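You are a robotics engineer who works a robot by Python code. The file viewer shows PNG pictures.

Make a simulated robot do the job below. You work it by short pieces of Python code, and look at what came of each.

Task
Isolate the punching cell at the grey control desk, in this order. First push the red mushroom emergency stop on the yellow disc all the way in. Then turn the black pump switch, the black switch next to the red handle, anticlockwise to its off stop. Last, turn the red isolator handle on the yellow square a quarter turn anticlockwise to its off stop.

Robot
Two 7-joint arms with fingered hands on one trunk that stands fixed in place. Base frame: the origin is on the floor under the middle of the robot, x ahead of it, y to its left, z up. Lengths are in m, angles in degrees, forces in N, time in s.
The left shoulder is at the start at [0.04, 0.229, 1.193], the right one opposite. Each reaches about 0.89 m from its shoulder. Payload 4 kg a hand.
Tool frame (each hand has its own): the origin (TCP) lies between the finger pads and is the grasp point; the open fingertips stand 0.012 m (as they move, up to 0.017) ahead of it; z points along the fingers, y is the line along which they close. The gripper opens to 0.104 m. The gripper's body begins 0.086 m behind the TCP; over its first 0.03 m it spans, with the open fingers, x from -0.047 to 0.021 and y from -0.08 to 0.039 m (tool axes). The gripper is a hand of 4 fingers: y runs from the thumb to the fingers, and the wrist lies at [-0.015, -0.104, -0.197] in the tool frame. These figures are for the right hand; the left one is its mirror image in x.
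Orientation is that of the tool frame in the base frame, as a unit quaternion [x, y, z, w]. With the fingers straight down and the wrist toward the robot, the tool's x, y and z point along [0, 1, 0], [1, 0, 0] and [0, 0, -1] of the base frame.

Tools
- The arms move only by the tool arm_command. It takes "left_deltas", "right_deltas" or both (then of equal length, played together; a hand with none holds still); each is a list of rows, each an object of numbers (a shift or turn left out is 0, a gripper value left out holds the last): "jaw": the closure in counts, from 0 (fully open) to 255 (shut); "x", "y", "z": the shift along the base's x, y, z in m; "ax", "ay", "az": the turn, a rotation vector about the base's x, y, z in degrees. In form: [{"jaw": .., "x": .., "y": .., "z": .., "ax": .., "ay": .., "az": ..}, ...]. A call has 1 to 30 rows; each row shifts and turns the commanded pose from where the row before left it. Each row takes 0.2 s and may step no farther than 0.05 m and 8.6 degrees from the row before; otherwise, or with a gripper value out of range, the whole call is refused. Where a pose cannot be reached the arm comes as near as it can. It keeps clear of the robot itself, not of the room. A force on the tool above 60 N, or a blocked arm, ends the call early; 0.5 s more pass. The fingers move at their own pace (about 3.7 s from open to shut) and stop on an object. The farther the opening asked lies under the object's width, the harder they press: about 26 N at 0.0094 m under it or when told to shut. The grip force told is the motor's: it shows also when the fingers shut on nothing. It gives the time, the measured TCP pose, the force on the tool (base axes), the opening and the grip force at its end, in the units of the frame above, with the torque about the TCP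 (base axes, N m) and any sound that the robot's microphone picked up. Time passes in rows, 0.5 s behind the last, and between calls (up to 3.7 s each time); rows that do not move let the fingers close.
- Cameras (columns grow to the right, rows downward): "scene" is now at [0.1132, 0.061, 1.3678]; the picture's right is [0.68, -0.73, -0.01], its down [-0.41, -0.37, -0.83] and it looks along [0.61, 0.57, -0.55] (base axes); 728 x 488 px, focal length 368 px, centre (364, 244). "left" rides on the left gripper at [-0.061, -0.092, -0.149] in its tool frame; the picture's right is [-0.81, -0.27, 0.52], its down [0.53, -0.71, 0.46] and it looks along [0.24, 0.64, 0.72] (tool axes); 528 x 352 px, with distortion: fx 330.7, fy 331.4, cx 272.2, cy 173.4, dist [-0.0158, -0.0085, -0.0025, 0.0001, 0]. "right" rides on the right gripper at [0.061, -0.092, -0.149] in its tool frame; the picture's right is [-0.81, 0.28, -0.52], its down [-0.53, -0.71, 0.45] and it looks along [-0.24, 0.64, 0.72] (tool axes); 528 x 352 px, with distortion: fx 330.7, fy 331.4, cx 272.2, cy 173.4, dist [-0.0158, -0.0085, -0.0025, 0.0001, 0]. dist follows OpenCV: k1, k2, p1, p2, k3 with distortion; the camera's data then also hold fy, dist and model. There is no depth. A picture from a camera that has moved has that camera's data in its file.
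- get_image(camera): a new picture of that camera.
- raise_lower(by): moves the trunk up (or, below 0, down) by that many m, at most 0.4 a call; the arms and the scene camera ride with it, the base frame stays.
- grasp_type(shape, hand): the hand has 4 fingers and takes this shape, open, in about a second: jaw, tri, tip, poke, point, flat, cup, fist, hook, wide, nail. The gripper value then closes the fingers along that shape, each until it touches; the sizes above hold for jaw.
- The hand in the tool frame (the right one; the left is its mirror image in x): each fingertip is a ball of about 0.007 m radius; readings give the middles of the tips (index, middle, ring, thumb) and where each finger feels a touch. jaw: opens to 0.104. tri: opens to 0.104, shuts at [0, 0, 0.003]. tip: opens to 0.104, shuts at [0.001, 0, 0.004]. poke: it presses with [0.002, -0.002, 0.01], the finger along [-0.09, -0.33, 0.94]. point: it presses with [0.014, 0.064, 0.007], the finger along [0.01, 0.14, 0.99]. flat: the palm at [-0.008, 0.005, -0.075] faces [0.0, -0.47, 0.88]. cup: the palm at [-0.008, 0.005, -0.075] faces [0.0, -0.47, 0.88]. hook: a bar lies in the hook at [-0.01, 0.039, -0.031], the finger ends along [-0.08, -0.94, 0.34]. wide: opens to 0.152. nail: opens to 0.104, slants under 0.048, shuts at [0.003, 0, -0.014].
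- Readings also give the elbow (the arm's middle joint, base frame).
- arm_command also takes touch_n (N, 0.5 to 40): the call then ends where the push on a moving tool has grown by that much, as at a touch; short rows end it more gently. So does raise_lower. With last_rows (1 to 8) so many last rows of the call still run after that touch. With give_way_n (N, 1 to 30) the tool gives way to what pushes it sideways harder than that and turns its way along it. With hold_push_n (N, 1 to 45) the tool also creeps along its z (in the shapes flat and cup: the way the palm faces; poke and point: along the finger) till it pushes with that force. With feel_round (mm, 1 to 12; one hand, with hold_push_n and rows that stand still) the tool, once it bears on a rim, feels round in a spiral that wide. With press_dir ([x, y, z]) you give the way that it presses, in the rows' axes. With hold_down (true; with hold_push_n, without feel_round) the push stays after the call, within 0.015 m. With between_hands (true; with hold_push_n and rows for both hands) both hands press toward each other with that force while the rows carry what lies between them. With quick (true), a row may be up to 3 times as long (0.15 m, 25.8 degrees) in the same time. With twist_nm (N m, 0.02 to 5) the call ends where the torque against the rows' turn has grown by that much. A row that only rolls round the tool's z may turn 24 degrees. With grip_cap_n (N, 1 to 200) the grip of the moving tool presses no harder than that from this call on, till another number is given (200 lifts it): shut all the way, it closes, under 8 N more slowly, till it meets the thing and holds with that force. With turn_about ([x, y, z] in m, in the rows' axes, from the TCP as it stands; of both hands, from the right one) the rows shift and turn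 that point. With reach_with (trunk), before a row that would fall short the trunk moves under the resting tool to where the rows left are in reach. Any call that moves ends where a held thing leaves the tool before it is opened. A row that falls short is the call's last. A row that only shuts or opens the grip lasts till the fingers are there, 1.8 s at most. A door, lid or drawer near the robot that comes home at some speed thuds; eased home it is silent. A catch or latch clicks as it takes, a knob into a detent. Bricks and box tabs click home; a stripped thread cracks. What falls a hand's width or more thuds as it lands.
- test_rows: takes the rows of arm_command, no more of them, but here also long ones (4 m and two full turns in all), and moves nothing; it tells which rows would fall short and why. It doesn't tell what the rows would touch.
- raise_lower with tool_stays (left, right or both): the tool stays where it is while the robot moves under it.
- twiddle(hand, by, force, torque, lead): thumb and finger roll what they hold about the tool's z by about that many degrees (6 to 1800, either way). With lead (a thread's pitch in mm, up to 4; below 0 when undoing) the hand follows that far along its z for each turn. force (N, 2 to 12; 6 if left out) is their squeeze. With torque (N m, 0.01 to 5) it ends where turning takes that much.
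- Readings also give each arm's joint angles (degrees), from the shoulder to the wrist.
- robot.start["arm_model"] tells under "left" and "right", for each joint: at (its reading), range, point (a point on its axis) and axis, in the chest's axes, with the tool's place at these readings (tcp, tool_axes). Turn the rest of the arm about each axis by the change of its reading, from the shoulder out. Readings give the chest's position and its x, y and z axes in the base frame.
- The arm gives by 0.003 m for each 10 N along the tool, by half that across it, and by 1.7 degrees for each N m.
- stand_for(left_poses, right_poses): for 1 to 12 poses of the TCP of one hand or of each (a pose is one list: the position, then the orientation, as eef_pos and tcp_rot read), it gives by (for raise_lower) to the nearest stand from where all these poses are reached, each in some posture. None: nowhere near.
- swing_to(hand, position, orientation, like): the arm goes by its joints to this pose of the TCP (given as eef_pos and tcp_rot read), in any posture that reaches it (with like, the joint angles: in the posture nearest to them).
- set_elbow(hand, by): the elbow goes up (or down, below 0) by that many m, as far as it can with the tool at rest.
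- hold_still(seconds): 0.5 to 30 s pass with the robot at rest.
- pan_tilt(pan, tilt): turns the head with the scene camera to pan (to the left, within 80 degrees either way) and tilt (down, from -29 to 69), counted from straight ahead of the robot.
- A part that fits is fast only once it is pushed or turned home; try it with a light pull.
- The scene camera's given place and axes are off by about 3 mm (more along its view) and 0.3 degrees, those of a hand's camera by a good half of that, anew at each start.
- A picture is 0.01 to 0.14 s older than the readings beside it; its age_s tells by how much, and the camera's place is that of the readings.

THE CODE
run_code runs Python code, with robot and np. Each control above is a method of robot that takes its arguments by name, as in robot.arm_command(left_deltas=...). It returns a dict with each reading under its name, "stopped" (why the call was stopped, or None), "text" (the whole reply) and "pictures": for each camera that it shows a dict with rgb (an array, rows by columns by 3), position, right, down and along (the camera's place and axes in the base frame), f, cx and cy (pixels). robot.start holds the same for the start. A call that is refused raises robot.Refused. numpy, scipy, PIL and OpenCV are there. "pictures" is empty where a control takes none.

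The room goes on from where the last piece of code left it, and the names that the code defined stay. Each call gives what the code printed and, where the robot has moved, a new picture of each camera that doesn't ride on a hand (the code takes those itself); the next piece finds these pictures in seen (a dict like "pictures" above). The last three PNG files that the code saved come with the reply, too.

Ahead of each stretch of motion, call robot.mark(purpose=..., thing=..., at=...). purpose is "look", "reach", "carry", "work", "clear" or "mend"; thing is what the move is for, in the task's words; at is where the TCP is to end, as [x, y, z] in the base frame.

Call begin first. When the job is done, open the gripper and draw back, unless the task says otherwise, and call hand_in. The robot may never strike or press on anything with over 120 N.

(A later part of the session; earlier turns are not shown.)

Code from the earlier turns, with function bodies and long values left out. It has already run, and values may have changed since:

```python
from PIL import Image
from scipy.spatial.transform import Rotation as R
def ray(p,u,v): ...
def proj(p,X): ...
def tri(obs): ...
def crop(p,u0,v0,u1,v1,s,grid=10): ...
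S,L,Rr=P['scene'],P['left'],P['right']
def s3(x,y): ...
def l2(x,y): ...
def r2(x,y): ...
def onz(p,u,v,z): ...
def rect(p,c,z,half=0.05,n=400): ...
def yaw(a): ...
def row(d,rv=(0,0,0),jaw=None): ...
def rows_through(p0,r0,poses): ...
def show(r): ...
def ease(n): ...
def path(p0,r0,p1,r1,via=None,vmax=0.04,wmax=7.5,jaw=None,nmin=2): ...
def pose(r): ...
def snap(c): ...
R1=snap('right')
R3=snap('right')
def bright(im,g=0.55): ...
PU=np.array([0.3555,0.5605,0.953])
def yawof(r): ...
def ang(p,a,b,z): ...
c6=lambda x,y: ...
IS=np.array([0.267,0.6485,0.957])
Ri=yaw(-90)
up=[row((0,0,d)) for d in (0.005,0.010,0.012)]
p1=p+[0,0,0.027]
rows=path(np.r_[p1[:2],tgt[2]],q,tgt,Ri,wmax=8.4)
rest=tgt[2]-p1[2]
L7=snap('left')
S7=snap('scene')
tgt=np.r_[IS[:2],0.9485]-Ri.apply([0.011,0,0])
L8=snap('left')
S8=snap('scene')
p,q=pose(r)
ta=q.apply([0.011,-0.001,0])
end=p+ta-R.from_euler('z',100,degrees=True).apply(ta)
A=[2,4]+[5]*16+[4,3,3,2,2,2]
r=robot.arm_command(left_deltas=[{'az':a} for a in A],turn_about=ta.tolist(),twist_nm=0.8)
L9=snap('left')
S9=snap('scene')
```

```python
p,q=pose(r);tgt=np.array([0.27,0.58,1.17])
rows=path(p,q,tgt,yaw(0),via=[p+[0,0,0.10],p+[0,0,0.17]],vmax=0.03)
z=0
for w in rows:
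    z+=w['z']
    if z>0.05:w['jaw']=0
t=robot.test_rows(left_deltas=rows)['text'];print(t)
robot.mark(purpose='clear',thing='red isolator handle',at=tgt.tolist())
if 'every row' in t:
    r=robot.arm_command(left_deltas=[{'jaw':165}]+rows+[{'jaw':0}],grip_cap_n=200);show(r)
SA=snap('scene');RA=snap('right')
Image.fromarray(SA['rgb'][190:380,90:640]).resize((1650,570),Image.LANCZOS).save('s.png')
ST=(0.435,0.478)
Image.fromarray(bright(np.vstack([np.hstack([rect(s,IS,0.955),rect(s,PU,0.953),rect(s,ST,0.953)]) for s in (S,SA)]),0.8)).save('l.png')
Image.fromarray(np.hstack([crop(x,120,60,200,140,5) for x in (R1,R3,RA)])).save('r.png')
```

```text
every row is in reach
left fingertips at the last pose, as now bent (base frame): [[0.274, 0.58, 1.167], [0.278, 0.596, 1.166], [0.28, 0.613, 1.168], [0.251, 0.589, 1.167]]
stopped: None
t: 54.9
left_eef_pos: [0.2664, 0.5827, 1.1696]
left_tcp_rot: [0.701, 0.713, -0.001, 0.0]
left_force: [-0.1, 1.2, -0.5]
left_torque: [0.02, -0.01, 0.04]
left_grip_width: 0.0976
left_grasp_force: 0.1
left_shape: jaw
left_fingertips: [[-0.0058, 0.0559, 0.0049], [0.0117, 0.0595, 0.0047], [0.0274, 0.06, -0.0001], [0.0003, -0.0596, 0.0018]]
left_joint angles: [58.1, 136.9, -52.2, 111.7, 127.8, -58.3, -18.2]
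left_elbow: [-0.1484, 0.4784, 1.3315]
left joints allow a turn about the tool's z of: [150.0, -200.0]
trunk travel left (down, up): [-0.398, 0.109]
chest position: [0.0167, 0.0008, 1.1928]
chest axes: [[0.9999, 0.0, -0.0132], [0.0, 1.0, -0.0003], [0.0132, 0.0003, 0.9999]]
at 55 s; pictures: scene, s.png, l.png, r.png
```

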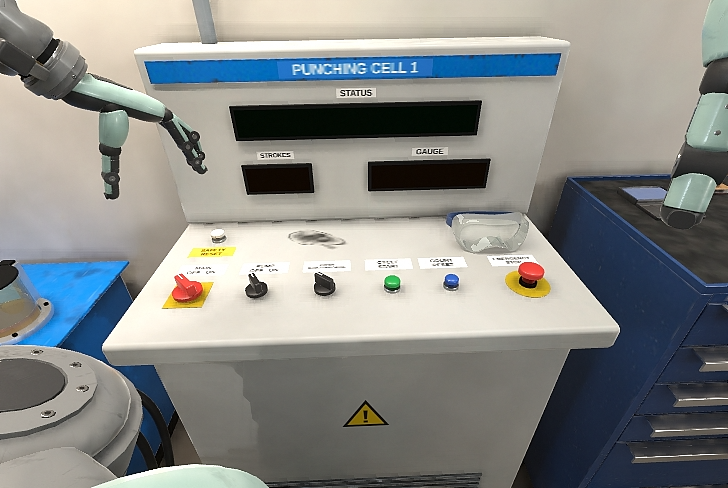

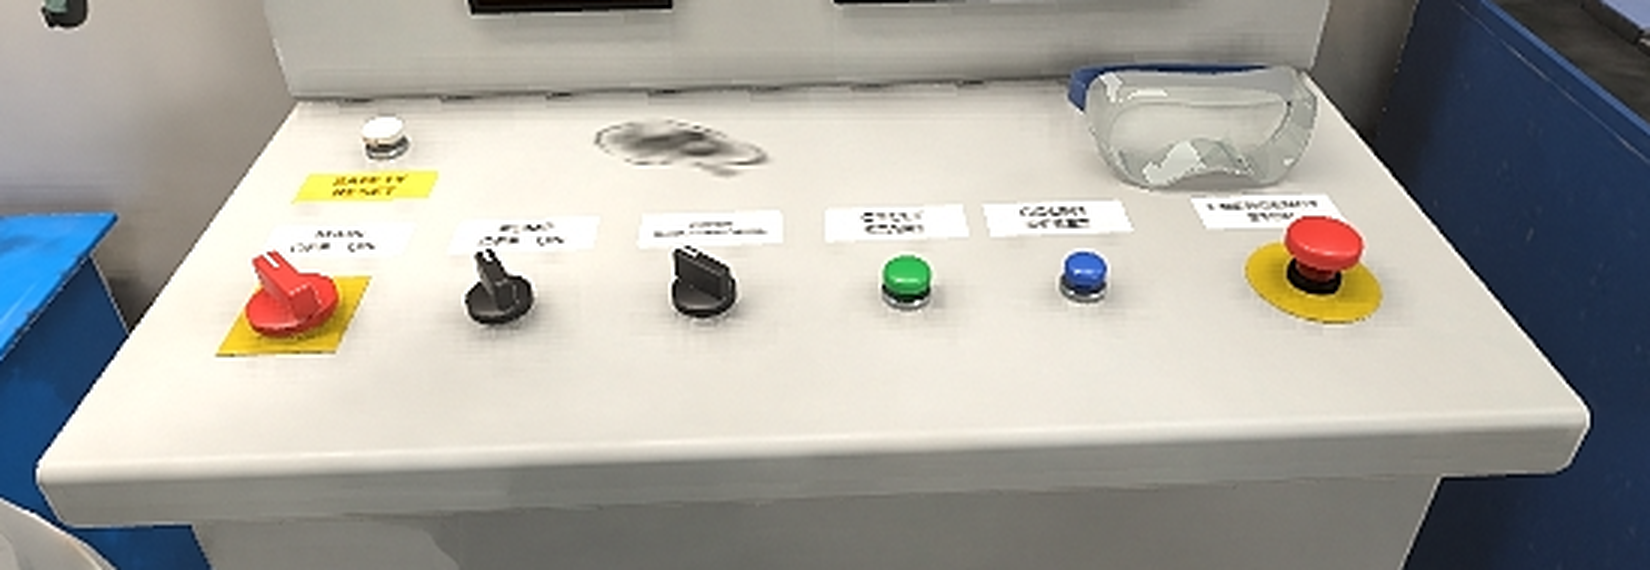

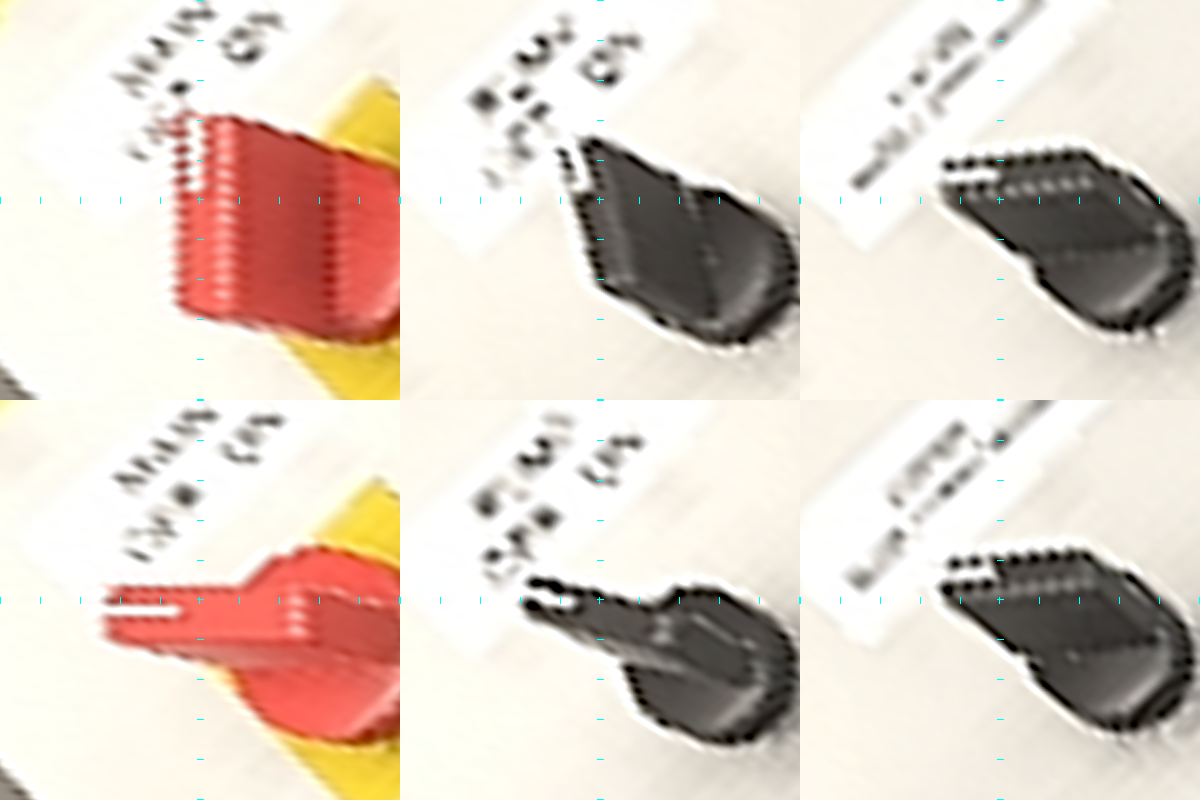

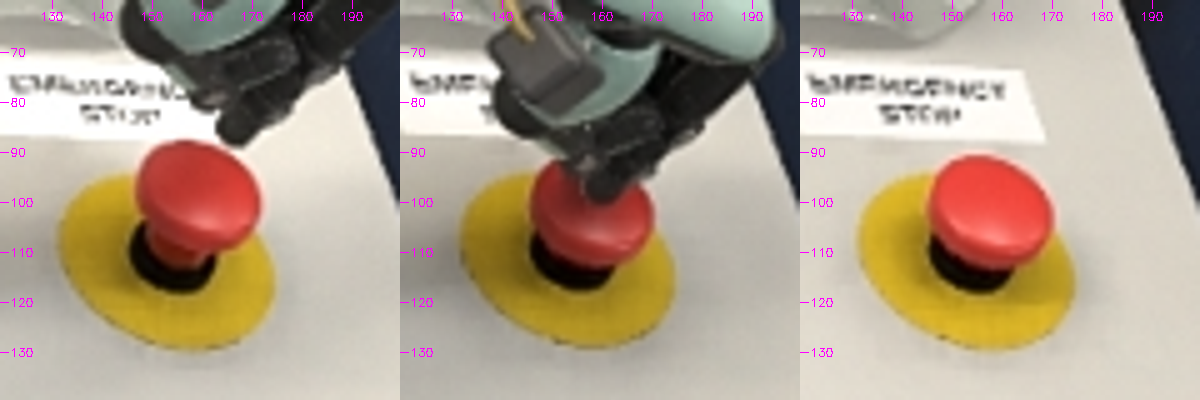

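Request:
hand_in()

```text
Handed in.
```

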